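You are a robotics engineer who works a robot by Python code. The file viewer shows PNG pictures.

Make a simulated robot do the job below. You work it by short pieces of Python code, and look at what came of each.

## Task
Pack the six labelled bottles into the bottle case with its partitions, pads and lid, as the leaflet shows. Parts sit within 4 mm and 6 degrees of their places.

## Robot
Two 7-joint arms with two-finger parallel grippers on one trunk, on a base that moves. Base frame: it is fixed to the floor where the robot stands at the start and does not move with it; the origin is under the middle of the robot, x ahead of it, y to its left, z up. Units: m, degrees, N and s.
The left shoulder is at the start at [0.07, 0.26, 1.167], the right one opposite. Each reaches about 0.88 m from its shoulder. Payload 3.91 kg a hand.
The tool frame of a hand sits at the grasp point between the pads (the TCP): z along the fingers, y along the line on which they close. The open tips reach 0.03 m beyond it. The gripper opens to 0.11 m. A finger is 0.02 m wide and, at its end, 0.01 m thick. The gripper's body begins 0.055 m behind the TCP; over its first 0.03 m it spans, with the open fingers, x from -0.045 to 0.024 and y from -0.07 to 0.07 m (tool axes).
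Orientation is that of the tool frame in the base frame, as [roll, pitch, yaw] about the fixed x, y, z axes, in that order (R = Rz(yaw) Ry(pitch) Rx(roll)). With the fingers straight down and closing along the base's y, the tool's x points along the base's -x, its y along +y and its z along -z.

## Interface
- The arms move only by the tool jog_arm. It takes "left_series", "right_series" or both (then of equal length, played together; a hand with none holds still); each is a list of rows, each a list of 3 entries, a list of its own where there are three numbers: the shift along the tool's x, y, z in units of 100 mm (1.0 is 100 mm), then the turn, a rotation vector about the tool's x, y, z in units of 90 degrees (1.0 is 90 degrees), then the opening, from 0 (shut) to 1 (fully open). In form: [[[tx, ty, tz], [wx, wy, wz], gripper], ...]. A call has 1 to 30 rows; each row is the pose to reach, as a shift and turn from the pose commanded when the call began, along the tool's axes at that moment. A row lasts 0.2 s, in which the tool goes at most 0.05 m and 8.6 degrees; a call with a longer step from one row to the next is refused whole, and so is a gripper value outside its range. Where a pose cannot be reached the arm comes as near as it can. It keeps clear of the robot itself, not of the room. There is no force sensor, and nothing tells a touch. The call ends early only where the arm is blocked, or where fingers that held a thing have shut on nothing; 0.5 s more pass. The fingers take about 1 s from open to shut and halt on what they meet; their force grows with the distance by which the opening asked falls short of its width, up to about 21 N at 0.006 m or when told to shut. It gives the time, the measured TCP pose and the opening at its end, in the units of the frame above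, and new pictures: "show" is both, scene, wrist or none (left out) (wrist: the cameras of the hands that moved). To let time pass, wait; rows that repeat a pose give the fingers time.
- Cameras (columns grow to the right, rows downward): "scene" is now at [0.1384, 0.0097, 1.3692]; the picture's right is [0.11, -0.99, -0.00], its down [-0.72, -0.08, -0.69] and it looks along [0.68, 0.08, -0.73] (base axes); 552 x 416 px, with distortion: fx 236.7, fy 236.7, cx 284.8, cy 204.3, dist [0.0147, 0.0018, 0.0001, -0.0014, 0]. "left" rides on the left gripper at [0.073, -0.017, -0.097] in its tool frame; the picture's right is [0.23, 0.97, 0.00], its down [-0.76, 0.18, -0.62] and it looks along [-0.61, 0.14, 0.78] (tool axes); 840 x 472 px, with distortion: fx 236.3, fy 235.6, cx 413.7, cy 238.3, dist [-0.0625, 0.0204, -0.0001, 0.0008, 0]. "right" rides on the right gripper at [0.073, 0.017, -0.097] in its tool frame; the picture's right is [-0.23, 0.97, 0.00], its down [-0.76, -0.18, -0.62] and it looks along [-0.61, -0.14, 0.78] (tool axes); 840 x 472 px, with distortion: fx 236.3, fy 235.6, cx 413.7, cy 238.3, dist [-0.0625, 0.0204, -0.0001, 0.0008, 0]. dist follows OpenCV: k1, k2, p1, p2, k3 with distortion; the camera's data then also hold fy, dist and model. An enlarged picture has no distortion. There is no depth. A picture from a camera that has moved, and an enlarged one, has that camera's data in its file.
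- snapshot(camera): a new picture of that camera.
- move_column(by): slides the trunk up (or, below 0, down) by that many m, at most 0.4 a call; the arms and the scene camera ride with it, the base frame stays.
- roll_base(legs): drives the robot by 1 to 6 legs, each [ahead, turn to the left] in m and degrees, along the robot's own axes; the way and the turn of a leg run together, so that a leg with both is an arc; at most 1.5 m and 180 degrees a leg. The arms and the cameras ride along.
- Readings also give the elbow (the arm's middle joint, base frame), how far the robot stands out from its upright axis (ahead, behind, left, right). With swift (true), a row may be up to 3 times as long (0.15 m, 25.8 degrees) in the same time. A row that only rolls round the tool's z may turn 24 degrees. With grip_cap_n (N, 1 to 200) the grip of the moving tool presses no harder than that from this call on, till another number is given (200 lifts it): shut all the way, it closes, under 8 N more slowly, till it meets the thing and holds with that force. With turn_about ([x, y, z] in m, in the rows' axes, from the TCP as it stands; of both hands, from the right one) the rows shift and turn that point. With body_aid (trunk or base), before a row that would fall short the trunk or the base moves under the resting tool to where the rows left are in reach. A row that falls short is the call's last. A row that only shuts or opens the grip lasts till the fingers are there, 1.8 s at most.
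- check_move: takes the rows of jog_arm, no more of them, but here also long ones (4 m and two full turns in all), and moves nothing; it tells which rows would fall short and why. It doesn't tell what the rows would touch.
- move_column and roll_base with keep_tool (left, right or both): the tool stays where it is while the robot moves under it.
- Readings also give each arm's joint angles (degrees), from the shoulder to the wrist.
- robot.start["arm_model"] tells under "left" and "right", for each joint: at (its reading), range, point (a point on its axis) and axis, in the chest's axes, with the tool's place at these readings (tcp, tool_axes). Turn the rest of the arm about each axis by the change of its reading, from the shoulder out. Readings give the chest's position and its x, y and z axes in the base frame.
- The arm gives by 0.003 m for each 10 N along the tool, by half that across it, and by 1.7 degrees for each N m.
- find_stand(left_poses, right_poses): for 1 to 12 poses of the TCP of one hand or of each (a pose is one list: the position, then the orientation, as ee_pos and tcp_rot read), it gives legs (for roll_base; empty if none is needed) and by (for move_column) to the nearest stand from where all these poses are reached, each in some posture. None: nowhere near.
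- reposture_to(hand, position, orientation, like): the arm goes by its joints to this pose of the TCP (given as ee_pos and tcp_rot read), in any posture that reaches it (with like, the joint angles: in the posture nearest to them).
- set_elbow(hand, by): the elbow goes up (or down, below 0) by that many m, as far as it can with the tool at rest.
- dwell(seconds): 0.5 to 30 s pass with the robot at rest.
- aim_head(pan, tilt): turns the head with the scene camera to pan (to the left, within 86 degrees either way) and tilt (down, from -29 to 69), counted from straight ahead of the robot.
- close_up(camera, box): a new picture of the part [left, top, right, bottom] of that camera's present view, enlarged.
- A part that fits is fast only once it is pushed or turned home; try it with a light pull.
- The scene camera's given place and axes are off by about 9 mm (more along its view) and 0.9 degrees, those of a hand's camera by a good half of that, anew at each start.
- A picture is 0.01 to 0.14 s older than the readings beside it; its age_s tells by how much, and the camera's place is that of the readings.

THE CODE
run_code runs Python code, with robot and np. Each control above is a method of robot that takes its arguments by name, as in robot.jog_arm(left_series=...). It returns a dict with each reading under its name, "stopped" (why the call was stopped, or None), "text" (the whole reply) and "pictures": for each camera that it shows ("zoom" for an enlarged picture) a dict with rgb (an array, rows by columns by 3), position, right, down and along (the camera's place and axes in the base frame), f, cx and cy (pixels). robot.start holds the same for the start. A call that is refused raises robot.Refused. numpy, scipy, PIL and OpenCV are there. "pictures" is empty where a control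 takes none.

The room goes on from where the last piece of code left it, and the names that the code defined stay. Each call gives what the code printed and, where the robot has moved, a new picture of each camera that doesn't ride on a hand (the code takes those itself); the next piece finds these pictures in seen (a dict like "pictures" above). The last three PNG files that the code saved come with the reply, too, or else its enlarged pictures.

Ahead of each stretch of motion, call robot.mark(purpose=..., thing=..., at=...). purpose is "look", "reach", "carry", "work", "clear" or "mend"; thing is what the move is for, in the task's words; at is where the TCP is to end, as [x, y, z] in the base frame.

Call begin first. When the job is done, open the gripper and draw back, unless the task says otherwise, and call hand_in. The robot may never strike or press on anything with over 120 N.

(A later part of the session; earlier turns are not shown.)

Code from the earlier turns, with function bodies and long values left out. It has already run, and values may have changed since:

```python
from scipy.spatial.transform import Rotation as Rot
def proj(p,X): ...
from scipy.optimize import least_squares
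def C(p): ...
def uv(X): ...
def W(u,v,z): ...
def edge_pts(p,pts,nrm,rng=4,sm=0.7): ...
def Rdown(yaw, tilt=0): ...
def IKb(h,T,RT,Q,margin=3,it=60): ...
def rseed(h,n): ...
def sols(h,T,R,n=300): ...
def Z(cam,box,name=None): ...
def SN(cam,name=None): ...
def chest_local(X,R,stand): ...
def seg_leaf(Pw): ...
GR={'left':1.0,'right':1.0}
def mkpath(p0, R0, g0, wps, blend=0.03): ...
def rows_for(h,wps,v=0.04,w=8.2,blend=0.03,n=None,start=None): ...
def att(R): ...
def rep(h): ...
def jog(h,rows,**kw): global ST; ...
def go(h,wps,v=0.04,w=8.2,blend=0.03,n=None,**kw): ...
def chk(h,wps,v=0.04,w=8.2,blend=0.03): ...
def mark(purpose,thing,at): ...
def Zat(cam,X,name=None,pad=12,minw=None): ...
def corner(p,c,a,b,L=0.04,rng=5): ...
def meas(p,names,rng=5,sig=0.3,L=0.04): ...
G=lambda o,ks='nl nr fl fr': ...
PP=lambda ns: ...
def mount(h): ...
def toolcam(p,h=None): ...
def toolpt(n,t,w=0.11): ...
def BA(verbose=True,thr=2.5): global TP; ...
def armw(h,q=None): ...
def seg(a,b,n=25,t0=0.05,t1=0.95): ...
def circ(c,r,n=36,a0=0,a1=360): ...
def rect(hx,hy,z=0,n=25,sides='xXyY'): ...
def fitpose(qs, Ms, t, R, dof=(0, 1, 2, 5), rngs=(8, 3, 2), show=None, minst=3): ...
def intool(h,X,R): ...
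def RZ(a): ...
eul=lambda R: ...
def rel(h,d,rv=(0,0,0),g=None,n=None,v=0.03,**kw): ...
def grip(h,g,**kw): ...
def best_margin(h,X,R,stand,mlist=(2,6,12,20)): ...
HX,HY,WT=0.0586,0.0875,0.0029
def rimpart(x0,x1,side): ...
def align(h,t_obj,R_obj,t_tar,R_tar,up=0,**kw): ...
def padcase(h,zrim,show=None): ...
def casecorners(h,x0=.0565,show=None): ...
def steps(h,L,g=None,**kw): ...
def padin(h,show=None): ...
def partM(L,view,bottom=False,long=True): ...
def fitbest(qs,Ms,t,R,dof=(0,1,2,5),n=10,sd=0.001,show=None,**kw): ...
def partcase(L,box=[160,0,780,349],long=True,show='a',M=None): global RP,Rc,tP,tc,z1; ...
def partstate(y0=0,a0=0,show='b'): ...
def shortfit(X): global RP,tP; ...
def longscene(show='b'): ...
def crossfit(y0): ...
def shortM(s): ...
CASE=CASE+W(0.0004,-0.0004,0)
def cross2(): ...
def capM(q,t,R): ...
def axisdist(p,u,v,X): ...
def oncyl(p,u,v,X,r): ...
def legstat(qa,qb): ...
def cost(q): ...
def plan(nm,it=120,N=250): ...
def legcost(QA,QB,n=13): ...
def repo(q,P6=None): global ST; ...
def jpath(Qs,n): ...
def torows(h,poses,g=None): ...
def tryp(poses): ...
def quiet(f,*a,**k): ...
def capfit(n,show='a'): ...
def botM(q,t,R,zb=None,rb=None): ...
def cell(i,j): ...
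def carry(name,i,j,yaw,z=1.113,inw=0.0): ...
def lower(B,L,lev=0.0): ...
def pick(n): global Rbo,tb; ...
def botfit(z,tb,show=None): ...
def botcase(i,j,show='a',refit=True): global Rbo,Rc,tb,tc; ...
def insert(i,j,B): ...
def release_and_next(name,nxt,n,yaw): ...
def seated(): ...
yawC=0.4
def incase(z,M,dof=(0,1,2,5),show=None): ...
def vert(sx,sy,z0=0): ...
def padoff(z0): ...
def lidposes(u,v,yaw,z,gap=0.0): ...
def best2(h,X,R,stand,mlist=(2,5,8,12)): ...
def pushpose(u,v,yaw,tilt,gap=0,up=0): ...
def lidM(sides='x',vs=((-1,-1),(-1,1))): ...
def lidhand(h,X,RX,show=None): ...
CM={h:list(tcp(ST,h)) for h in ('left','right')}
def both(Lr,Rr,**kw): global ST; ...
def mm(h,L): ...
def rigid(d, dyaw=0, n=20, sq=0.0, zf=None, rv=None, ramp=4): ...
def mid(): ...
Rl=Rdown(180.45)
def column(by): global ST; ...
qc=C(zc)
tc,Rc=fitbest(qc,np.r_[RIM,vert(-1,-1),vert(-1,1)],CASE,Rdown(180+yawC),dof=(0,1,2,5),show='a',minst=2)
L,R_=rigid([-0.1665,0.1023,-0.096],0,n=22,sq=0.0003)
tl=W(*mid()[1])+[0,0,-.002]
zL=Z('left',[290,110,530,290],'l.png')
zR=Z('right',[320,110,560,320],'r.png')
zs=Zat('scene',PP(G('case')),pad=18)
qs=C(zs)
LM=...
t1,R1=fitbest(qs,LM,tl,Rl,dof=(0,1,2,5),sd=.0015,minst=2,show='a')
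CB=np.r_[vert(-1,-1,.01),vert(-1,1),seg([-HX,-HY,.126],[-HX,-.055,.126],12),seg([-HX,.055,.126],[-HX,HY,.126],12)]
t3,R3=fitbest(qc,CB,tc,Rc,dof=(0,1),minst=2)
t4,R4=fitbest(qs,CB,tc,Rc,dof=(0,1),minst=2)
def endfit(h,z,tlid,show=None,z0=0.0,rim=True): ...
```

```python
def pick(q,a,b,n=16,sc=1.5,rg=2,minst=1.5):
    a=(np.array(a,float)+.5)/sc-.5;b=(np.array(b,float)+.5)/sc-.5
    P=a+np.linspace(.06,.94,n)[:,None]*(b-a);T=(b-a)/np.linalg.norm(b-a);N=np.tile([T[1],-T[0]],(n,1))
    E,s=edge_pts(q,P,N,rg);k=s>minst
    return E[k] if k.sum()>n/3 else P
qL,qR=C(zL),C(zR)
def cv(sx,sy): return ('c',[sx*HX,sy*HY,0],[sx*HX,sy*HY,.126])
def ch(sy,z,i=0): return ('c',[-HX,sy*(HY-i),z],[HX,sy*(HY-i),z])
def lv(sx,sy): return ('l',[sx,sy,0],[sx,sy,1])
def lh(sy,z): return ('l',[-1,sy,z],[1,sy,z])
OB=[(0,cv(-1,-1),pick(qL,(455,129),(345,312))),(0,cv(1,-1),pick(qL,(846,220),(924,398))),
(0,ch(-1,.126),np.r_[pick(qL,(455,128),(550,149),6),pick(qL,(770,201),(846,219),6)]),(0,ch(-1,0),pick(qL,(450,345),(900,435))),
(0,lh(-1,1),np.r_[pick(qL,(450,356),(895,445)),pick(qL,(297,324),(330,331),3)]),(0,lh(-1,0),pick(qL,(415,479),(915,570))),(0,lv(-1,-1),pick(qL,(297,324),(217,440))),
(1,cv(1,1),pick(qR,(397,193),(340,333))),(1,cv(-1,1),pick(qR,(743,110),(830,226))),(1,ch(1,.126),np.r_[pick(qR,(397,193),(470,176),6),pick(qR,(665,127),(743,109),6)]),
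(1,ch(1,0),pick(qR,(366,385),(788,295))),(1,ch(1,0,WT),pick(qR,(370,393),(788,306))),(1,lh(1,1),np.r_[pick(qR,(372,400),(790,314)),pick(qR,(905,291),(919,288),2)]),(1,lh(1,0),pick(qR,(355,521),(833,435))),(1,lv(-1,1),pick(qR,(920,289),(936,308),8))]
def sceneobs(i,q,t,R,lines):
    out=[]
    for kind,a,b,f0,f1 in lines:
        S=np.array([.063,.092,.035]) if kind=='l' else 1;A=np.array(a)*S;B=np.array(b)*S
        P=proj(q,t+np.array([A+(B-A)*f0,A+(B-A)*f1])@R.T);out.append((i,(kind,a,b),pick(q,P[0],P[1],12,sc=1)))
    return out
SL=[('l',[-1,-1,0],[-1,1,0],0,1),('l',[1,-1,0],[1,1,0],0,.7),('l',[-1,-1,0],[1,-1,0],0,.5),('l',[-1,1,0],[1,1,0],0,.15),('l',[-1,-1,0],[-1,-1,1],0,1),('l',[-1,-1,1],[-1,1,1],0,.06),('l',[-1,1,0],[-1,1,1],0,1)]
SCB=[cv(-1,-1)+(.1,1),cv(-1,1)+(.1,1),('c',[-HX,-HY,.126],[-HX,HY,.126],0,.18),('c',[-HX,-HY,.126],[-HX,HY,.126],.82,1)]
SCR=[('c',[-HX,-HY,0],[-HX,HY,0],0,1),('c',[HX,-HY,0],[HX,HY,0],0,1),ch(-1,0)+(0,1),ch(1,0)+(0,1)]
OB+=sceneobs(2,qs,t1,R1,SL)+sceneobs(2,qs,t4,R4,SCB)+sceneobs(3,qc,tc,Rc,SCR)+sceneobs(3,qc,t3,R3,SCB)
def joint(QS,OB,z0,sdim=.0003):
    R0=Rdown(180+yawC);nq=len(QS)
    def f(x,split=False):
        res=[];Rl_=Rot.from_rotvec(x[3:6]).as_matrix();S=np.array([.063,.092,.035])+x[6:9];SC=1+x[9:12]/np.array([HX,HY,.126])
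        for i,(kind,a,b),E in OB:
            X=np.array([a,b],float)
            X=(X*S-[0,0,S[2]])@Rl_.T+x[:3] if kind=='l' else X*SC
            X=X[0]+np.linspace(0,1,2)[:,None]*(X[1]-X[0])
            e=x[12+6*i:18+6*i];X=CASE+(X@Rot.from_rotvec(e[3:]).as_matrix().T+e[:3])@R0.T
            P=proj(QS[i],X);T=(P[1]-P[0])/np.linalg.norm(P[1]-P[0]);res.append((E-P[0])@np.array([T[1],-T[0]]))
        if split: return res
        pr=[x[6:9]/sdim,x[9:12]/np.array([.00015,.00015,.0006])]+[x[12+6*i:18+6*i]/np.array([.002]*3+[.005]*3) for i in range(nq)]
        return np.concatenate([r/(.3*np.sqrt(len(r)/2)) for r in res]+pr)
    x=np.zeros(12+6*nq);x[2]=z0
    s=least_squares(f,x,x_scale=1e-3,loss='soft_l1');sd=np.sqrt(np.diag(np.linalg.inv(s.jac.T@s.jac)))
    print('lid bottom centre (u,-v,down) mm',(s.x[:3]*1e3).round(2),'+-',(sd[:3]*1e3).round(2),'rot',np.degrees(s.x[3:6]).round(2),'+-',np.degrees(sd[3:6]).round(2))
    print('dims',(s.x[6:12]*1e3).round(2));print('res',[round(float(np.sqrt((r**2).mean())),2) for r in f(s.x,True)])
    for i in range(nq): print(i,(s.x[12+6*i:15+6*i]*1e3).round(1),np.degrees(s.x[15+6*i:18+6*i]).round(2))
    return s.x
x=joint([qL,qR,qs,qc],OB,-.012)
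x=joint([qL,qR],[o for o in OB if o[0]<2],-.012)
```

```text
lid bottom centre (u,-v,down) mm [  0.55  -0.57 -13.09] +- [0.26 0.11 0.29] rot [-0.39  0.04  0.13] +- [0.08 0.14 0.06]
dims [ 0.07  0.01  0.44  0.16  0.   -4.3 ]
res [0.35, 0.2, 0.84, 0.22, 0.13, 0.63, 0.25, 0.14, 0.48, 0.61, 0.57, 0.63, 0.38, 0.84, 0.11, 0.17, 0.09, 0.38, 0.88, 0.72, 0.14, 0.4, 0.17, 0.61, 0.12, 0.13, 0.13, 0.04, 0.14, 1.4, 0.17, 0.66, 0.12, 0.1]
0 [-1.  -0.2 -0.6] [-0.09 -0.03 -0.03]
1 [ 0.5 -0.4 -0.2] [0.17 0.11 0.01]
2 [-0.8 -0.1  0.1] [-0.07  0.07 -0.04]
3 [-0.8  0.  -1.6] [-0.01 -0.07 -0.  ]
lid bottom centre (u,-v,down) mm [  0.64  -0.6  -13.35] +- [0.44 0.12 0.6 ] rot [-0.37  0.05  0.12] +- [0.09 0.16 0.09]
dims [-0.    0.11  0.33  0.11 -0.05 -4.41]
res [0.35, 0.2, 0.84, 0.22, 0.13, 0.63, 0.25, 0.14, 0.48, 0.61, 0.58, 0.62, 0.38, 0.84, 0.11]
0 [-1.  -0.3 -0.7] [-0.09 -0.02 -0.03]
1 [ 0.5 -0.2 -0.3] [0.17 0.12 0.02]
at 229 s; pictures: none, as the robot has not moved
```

```python
Uu=W(1,0,0)-W(0,0,0)
L,R_=rigid([-0.00055,-0.00055,-0.009],0.12,n=5,rv=Uu*0.38,ramp=2)
both(L,R_)
print(mid())
zL=Z('left',[290,110,530,290],'l.png');zR=Z('right',[320,110,560,320],'r.png');zs=Zat('scene',PP(G('case')),pad=18);qs=C(zs)
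t1,R1=fitbest(qs,LM,t1+[0,0,-.009],R1,dof=(0,1,2,5),sd=.001,minst=2,show='a');print('lid',uv(t1),att(R1))
t4,R4=fitbest(qs,CB,tc,Rc,dof=(0,1),minst=2);print('case now',uv(t4))
```

```text
left uvz [0.3525 0.1668 1.019 ] yaw,lean [-89.4    0.19   0.7 ] w 0.075 q [87.8, 14.4, -128.6, 135.7, -62.6, -28.5, 113.5] chest z 1.4224 t 230.8 
right uvz [ 0.3529 -0.0373  1.0182] yaw,lean [90.4 -0.2  0.2] w 0.0765 q [84.3, -6.0, -118.3, 121.6, -68.5, -19.0, 126.9] chest z 1.4224 t 230.8 
span 0.20417894112762952
(array([0.3521, 0.0633, 1.0195]), array([0.3527, 0.0647, 1.0186]))
  inliers 113 / 127 rms 0.18
lid [0.3513 0.0646 1.0172] [-179.5677    0.        0.    ]
  inliers 52 / 60 rms 0.17
case now [0.3518 0.0653 0.9793]
at 231 s; pictures: scene, l.png, r.png, a.png
```

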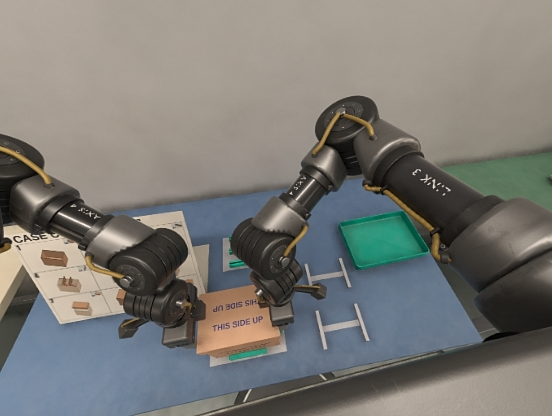

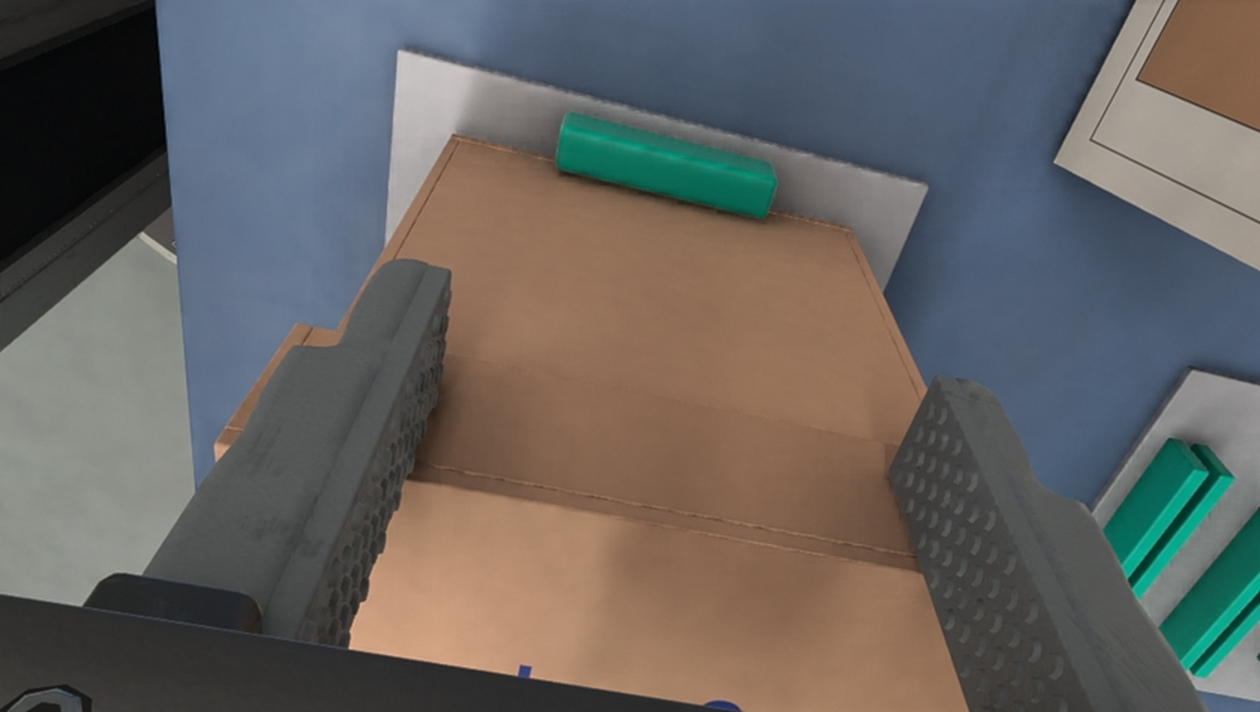

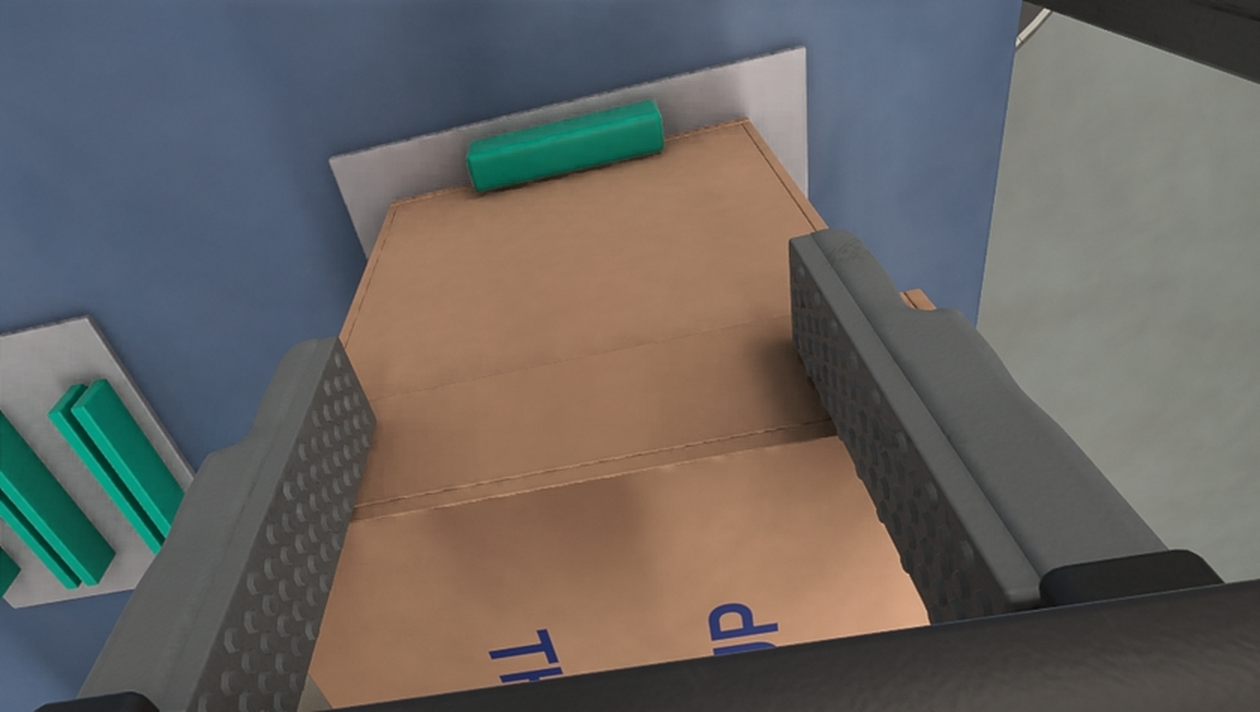

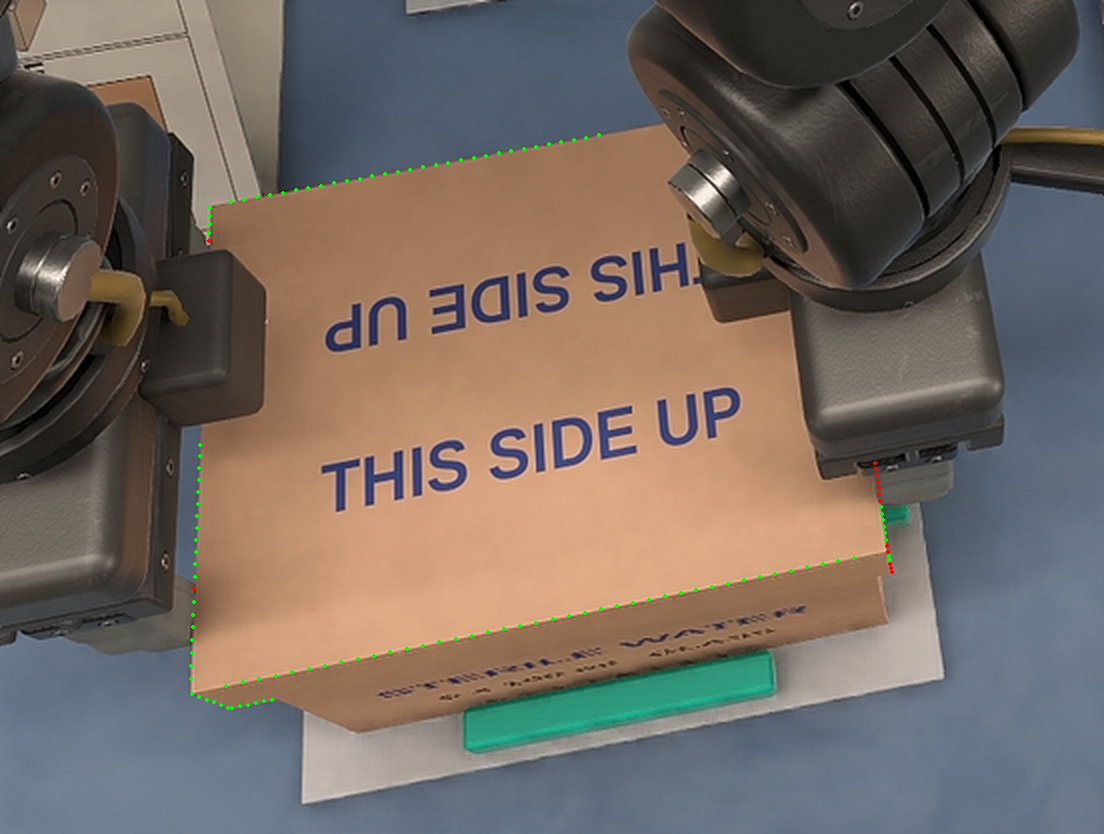

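```python
import cv2
def slip(z0,z1,box):
    x0,y0,x1,y1=[int(v/1.5) for v in box];a=cv2.cvtColor(z0['rgb'],cv2.COLOR_RGB2GRAY);b=cv2.cvtColor(z1['rgb'],cv2.COLOR_RGB2GRAY)
    b=cv2.copyMakeBorder(b,40,40,40,40,cv2.BORDER_REPLICATE)
    r=cv2.matchTemplate(b[y0:y1+80,x0:x1+80],a[y0:y1,x0:x1],cv2.TM_CCOEFF_NORMED);_,m,_,p=cv2.minMaxLoc(r);return p[0]-40,p[1]-40,round(m,2)
zL0,zR0=zL,zR
def lidcheck(dz):
    global t1,R1,zL,zR,qs
    zL=Z('left',[290,110,530,290],'l.png');zR=Z('right',[320,110,560,320],'r.png');zs=Zat('scene',PP(G('case')),pad=18);qs=C(zs)
    t1,R1=fitbest(qs,LM,t1+[0,0,dz],R1,dof=(0,1,2,5),sd=.001,minst=2,show='a');print('lid',uv(t1),att(R1))
    t4,R4=fitbest(qs,CB,tc,Rc,dof=(0,1),minst=2);print('case now',uv(t4))
    print('slip px',slip(zL0,zL,(490,450,580,680)),slip(zR0,zR,(480,590,790,680)))
L,R_=rigid([0,0.0001,-0.010],0,n=6,ramp=2)
both(L,R_);print(mid());lidcheck(-.010)
```

```text
left uvz [0.3525 0.1673 1.0094] yaw,lean [-89.31   0.39   0.8 ] w 0.075 q [86.3, 14.4, -129.1, 134.2, -62.5, -29.4, 112.5] chest z 1.4224 t 232.3 
right uvz [ 0.3557 -0.0377  1.0077] yaw,lean [90.5 -0.1  0.2] w 0.0765 q [83.0, -5.9, -119.1, 120.2, -68.1, -20.0, 125.4] chest z 1.4224 t 232.3 
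span 0.20508081333952233
(array([0.3521, 0.0634, 1.0095]), array([0.3541, 0.0648, 1.0086]))
  inliers 109 / 127 rms 0.21
lid [0.3517 0.0652 1.0074] [-179.4754    0.        0.    ]
  inliers 47 / 61 rms 0.19
case now [0.3518 0.0653 0.9793]
slip px (0, 0, 1.0) (0, 0, 1.0)
at 232 s; pictures: scene, l.png, r.png, a.png
```

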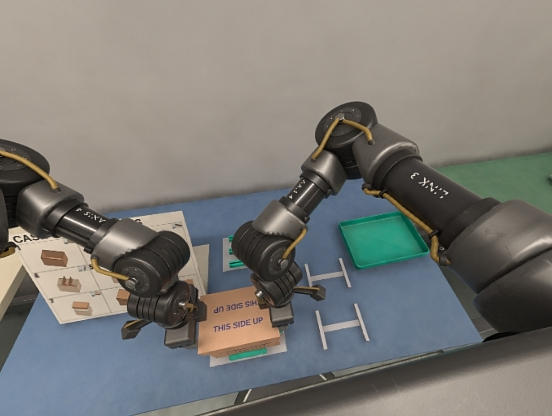

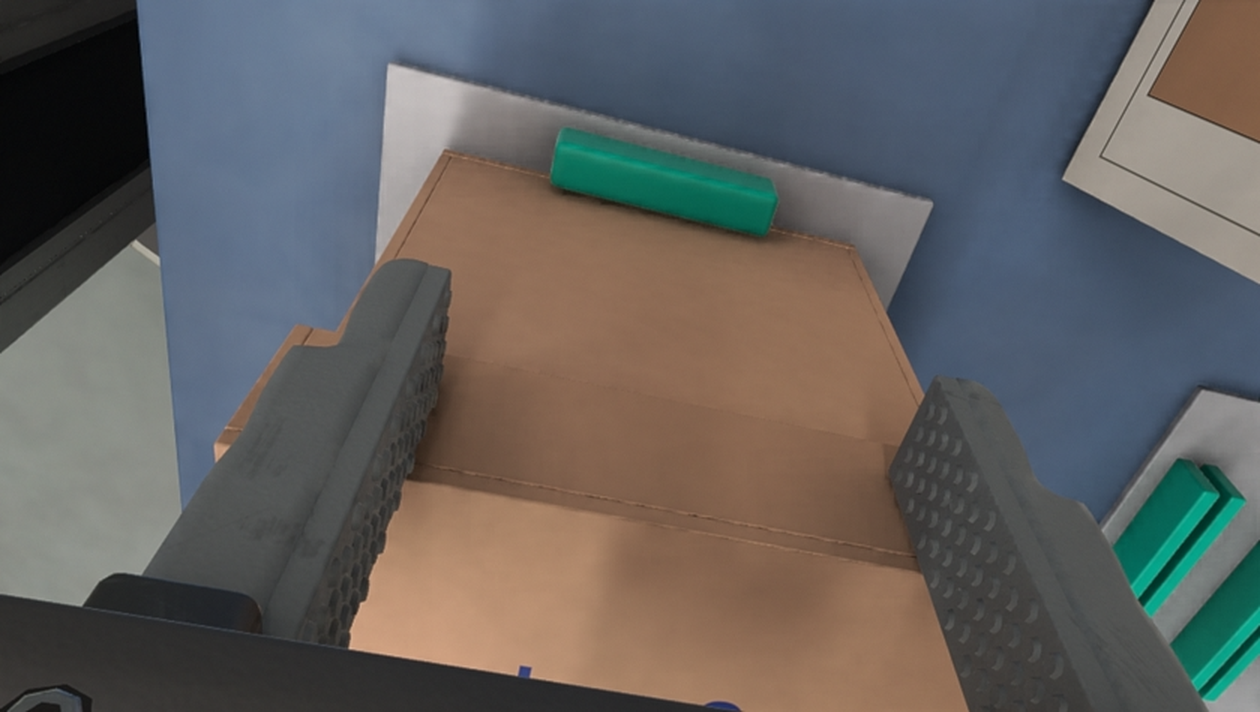

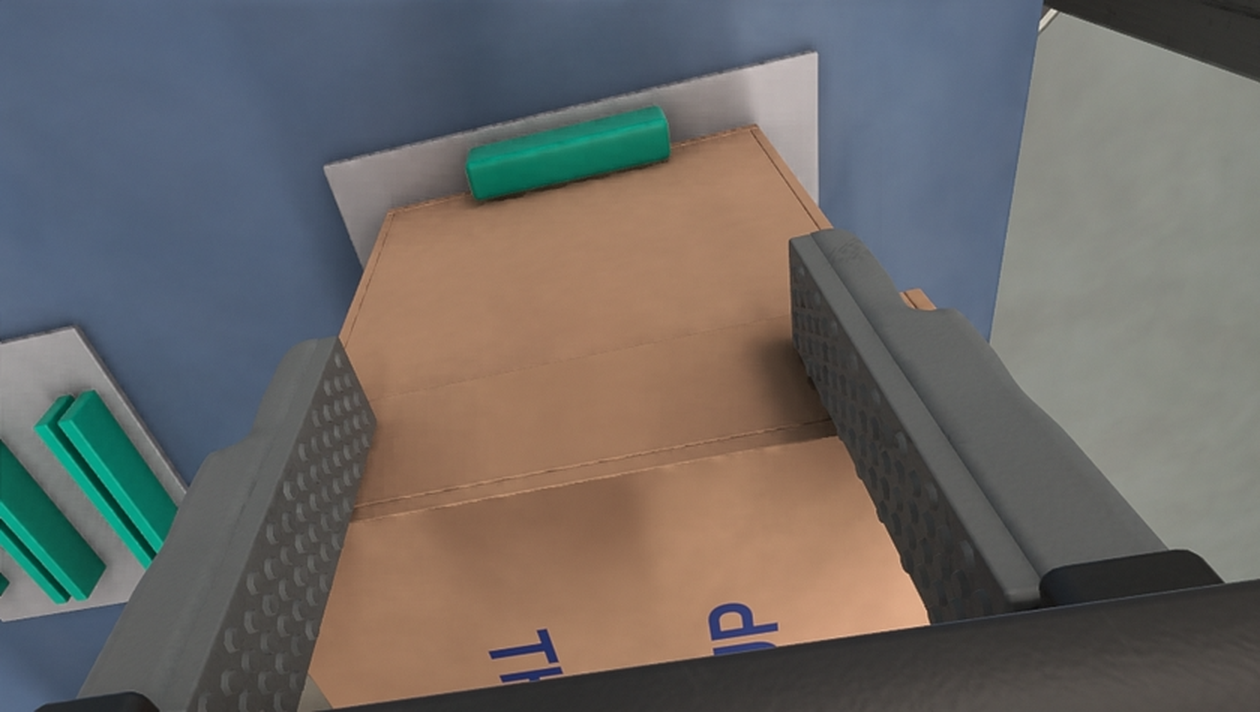

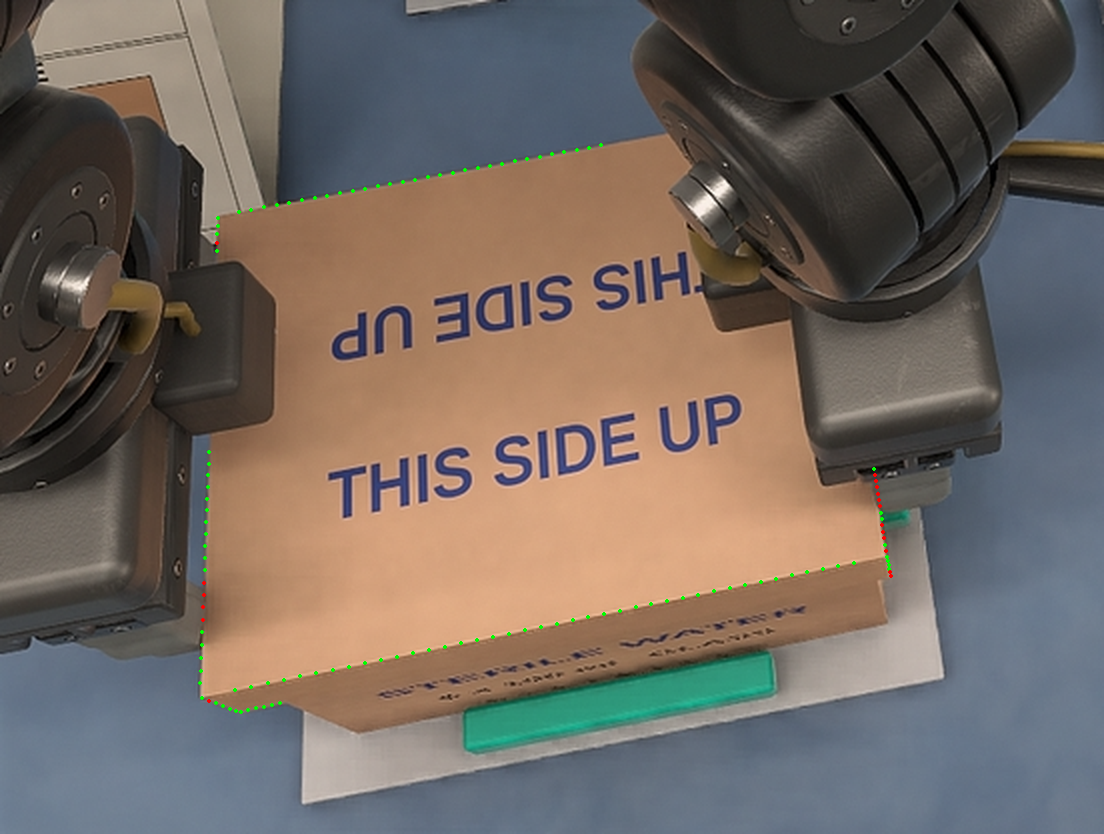

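```python
mark('work','lid',W(0.352,0.065,0.981))
L,R_=rigid([-0.0004,-0.0004,-0.029],-0.05,n=11,ramp=3)
both(L,R_);print(mid());lidcheck(-.026)
```

```text
left uvz [0.3511 0.1656 0.9826] yaw,lean [-89.4    0.29   0.7 ] w 0.075 q [79.5, 17.0, -125.8, 129.8, -65.6, -31.9, 107.6] chest z 1.4254 t 234.7 
right uvz [ 0.3541 -0.0363  0.9796] yaw,lean [90.4 -0.1  0.2] w 0.0759 q [79.2, -5.6, -121.4, 116.3, -66.6, -22.8, 121.7] chest z 1.4254 t 234.7 
span 0.20196569015553112
(array([0.3517, 0.063 , 0.9805]), array([0.3526, 0.0646, 0.9811]))
  inliers 112 / 127 rms 0.2
lid [0.3509 0.0647 0.9798] [-179.5043    0.        0.    ]
  inliers 36 / 54 rms 0.2
case now [0.3519 0.0645 0.9793]
slip px (0, 0, 0.97) (0, 2, 0.92)
at 235 s; pictures: scene, l.png, r.png, a.png
```

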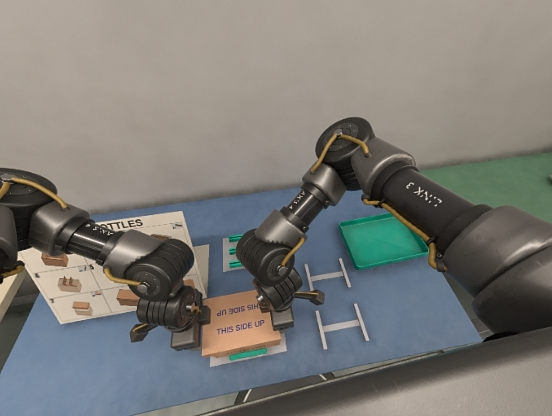

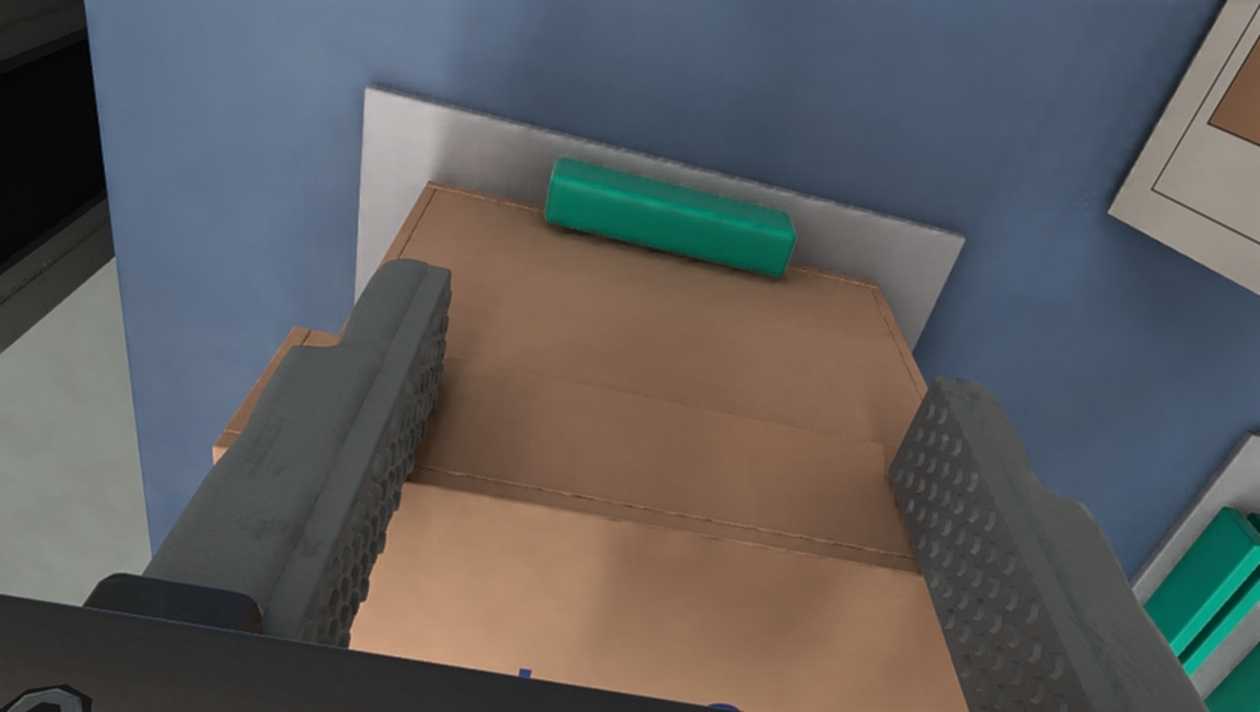

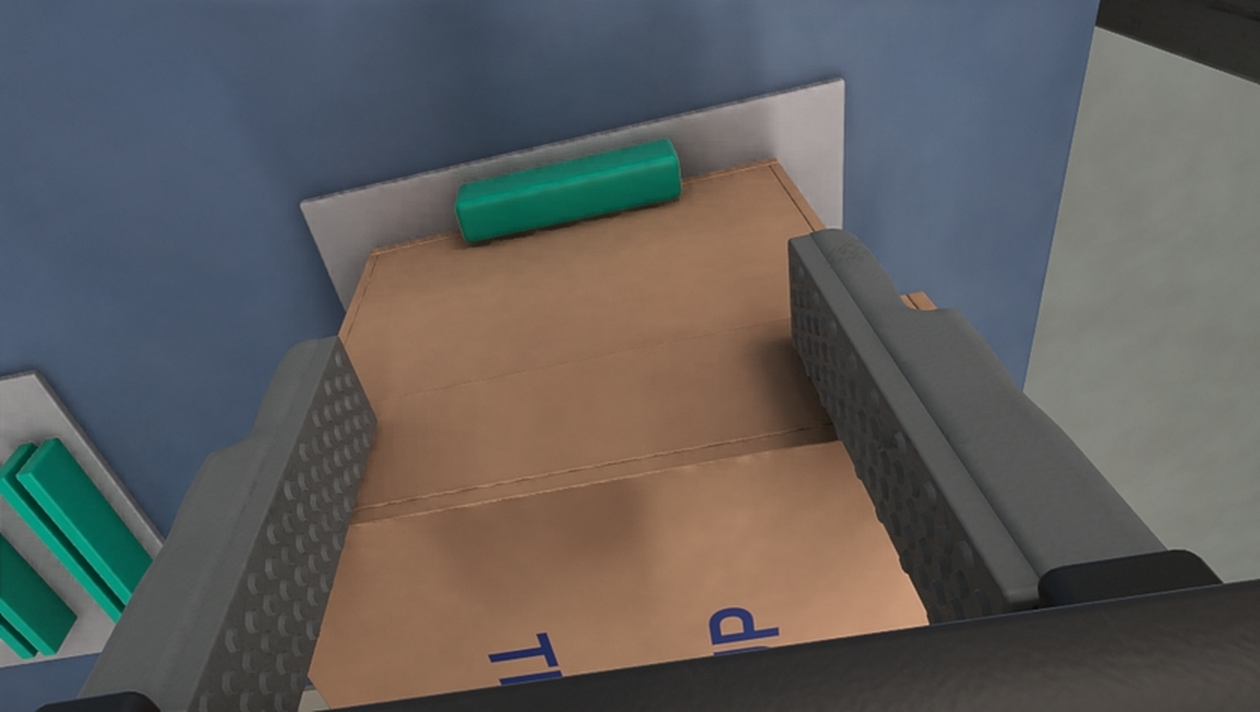

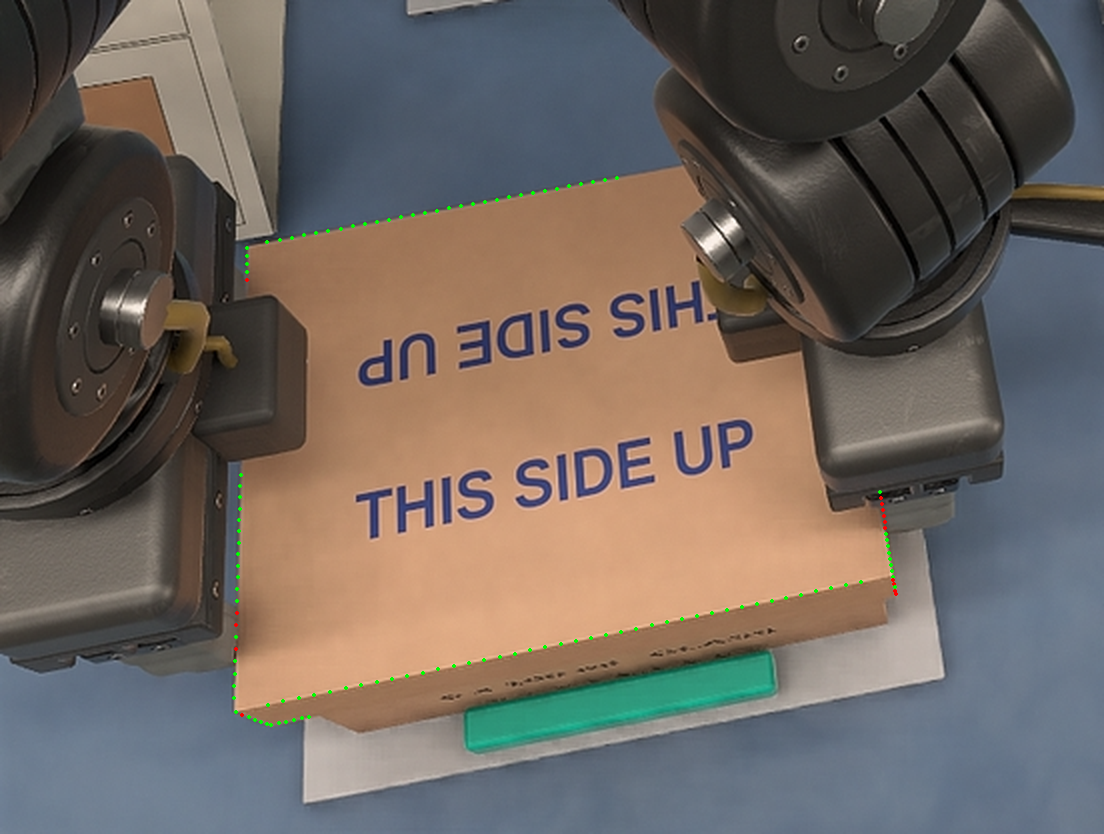

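```python
mark('clear','lid',W(0.40,0.235,1.085))
def away(h,du,dout,dz,n=10):
    p0,R0=CM[h];sp=np.minimum(1,np.minimum(np.arange(n)+1,n-np.arange(n))/3.);f=np.cumsum(sp)/sp.sum();rows=[]
    for s in f:
        k=max(0,(s-.12)/.88);d=R0[:,0]*dout*(1-(1-s)**1.5)+Uu*du*k+np.array([0,0,dz*k**1.3])
        rows.append([[float(x) for x in R0.T@d*10],[0.,0.,0.],float(GR[h]+(1-GR[h])*min(1,k*1.5))])
    return rows
L,R_=away('left',.05,.07,.105),away('right',.03,.08,.105)
c=robot.check_move(left_series=L,right_series=R_)['text'];print(c)
if c.startswith('every'):
    both(L,R_)
    zL=Zat('left',np.r_[PP(G('case')),PP(G('case'))-[0,0,.125]],'l.png');zR=Zat('right',np.r_[PP(G('case')),PP(G('case'))-[0,0,.125]],'r.png')
    zs=Zat('scene',PP(G('case')),pad=18);qs=C(zs)
    t1,R1=fitbest(qs,np.r_[LM,rect(.063,.092)],t1,R1,dof=(0,1,2,5),sd=.001,minst=2,show='a');print('lid',uv(t1),att(R1),'case',uv(tc),att(Rc))
```

```text
every row is in reach
left uvz [0.4019 0.2331 1.0863] yaw,lean [-89.5   0.1   0.5] w 0.1097 q [97.9, 32.7, -122.0, 137.5, -66.2, -15.2, 98.1] chest z 1.4227 t 237.2 
right uvz [ 0.3834 -0.1141  1.0821] yaw,lean [90.6  -0.01  0.8 ] w 0.1103 q [95.0, 8.1, -116.5, 135.0, -67.1, -14.6, 124.4] chest z 1.4227 t 237.2 
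span 0.3477337631004502
  inliers 221 / 227 rms 0.16
lid [0.351  0.0638 0.9812] [-179.5793    0.        0.    ] case [0.3515 0.0647 0.9793] [-179.582    0.       0.   ]
at 237 s; pictures: scene, l.png, r.png, a.png
```

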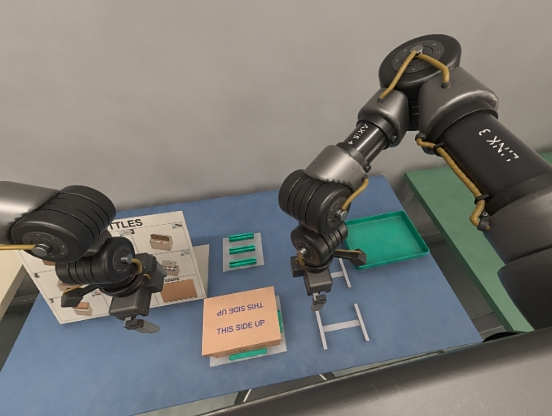

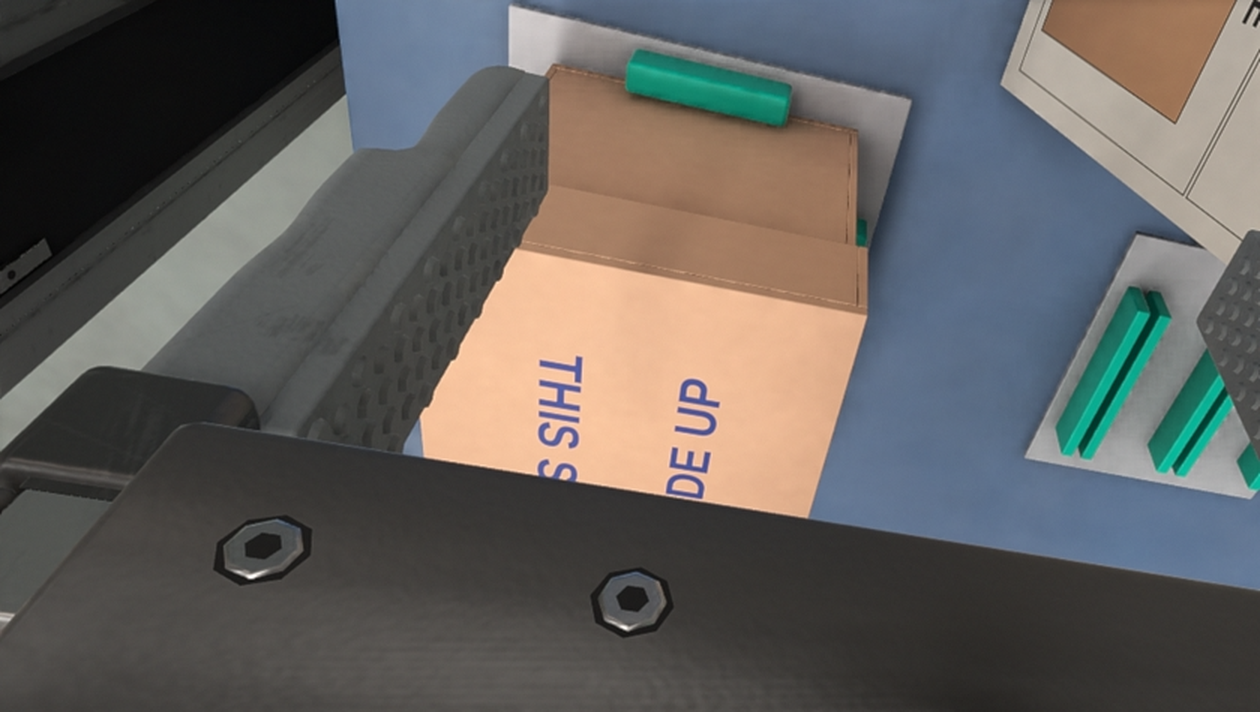

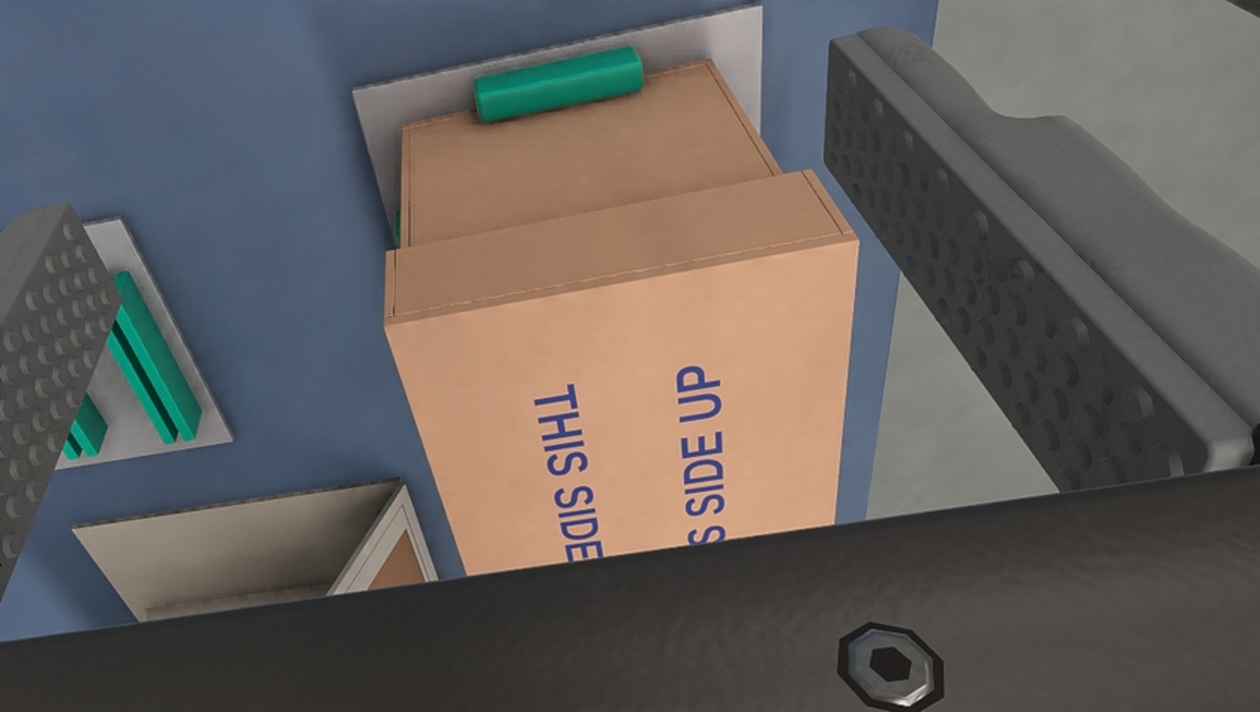

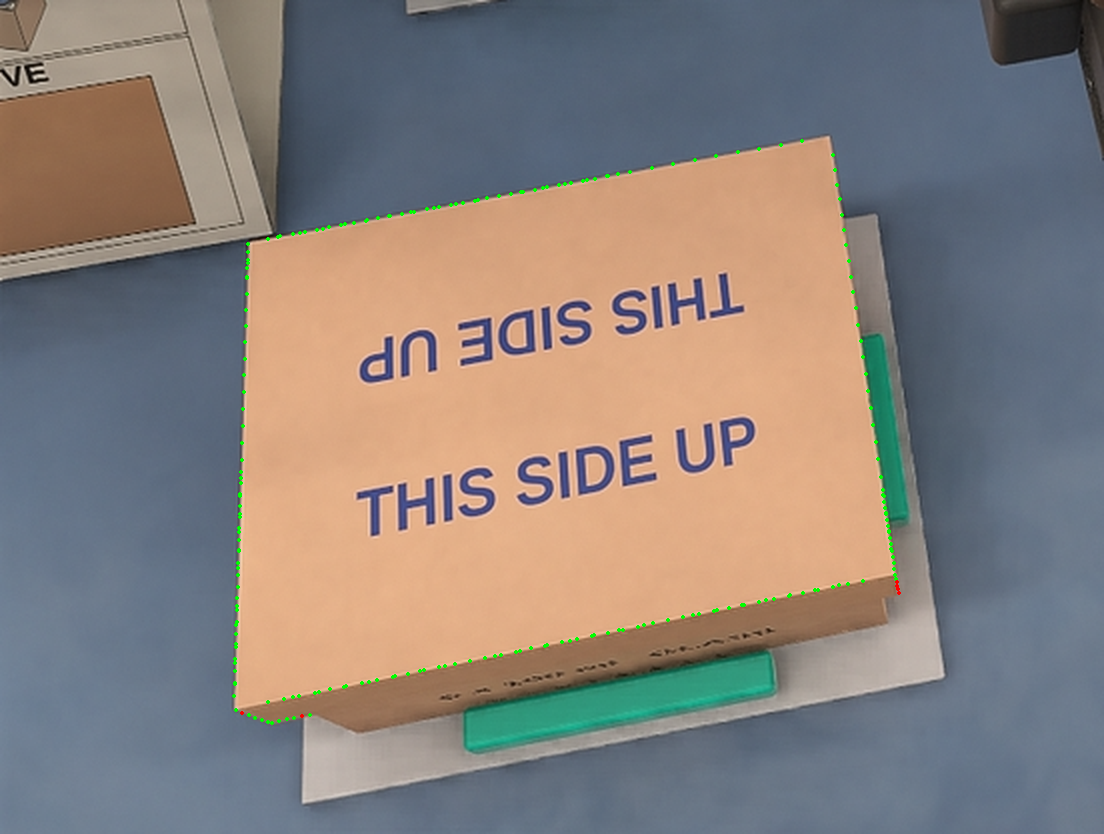

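```python
qL2,qR2=C(zL),C(zR)
HB=.1217
def cv2_(sx,sy): return ('c',[sx*HX,sy*HY,0],[sx*HX,sy*HY,HB])
O2=[(0,cv2_(1,-1),pick(qL2,(857,130),(857,243))),(0,ch(-1,HB),np.r_[pick(qL2,(553,65),(622,79),6),pick(qL2,(792,115),(857,129),6)]),(0,lh(-1,0),pick(qL2,(518,248),(866,315))),(0,lh(-1,1),pick(qL2,(552,185),(866,247))),(0,lv(1,-1),pick(qL2,(867,248),(867,314))),(0,('l',[1,-1,0],[1,1,0]),pick(qL2,(866,316),(808,516))),
(1,cv2_(1,1),pick(qR2,(402,126),(401,248))),(1,cv2_(-1,1),pick(qR2,(711,60),(783,174))),(1,ch(1,HB),np.r_[pick(qR2,(403,125),(474,110),6),pick(qR2,(645,74),(711,60),6)]),(1,lh(1,0),pick(qR2,(385,326),(858,240))),(1,lh(1,1),pick(qR2,(386,253),(812,170))),(1,lv(1,1),pick(qR2,(386,253),(384,325))),(1,lv(-1,1),pick(qR2,(812,170),(858,240))),(1,('l',[1,-1,0],[1,1,0]),pick(qR2,(385,327),(467,575))),(1,('l',[-1,-1,0],[-1,1,0]),pick(qR2,(858,241),(835,523)))]
O2+=sceneobs(2,qs,t1,R1,[('l',[-1,-1,0],[-1,1,0],0,1),('l',[1,-1,0],[1,1,0],0,1),lh(-1,0)+(0,1),lh(1,0)+(0,1)])
O2+=[(2,('c',[-HX,-HY,HB],[-HX,HY,HB]),np.r_[pick(qs,(360,732),(460,713),6,sc=2),pick(qs,(790,643),(887,624),6,sc=2)]),(2,cv2_(-1,-1),pick(qs,(318,715),(358,732),8,sc=2)),(2,cv2_(-1,1),pick(qs,(882,600),(888,623),8,sc=2))]
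x=joint([qL2,qR2,qs],O2,.032)
s=SN('scene','s.png')
```

```text
lid bottom centre (u,-v,down) mm [-1.   0.9 31.8] +- [0.14 0.23 0.74] rot [ 0.01 -0.01 -0.01] +- [0.23 0.19 0.08]
dims [ 0.01 -0.16  0.35  0.16  0.02 -0.12]
res [0.27, 0.82, 0.08, 0.08, 0.09, 0.06, 0.18, 0.42, 1.17, 0.07, 0.2, 0.11, 0.11, 0.1, 0.07, 0.08, 0.09, 0.08, 0.17, 0.22, 0.14, 0.72]
0 [-0.5 -0.4 -0.1] [ 0.07 -0.06  0.05]
1 [ 0.6  0.1 -0.1] [ 0.1   0.03 -0.02]
2 [-0.7  0.2 -1.5] [ 0.06 -0.14 -0.05]
at 237 s; pictures: s.png
```

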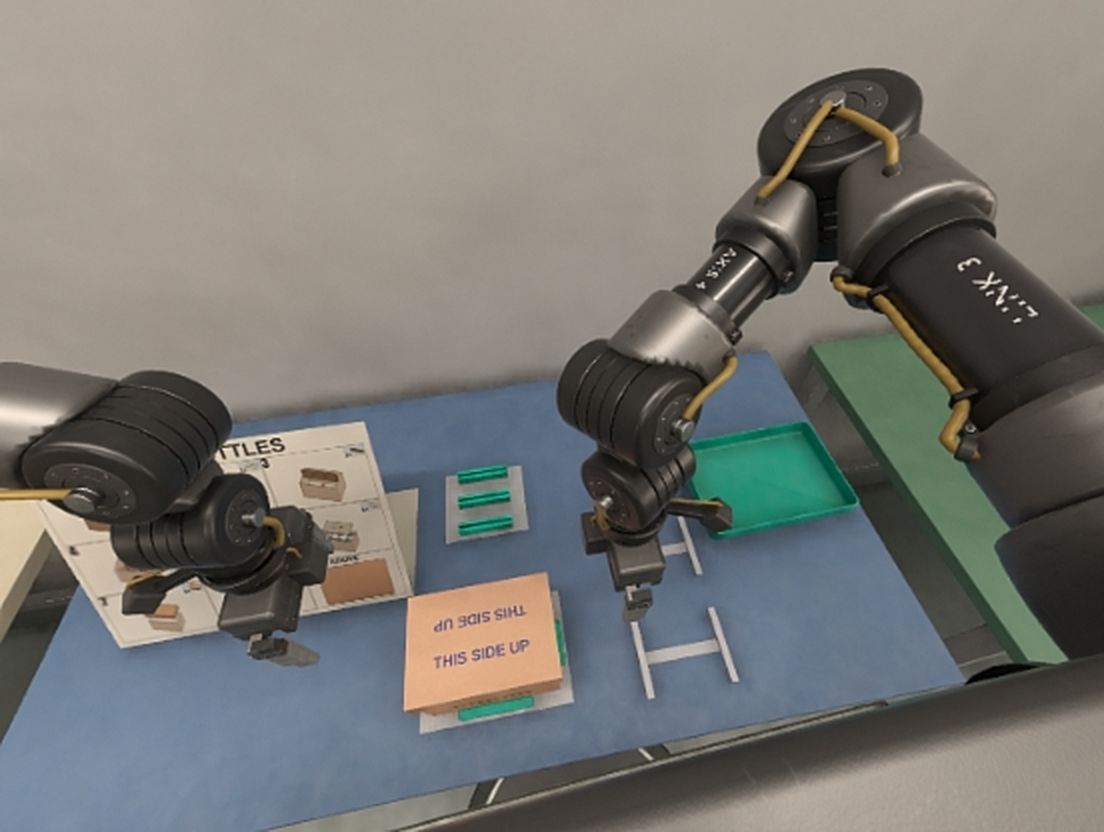

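Request:
hand_in()

```text
Handed in.
```

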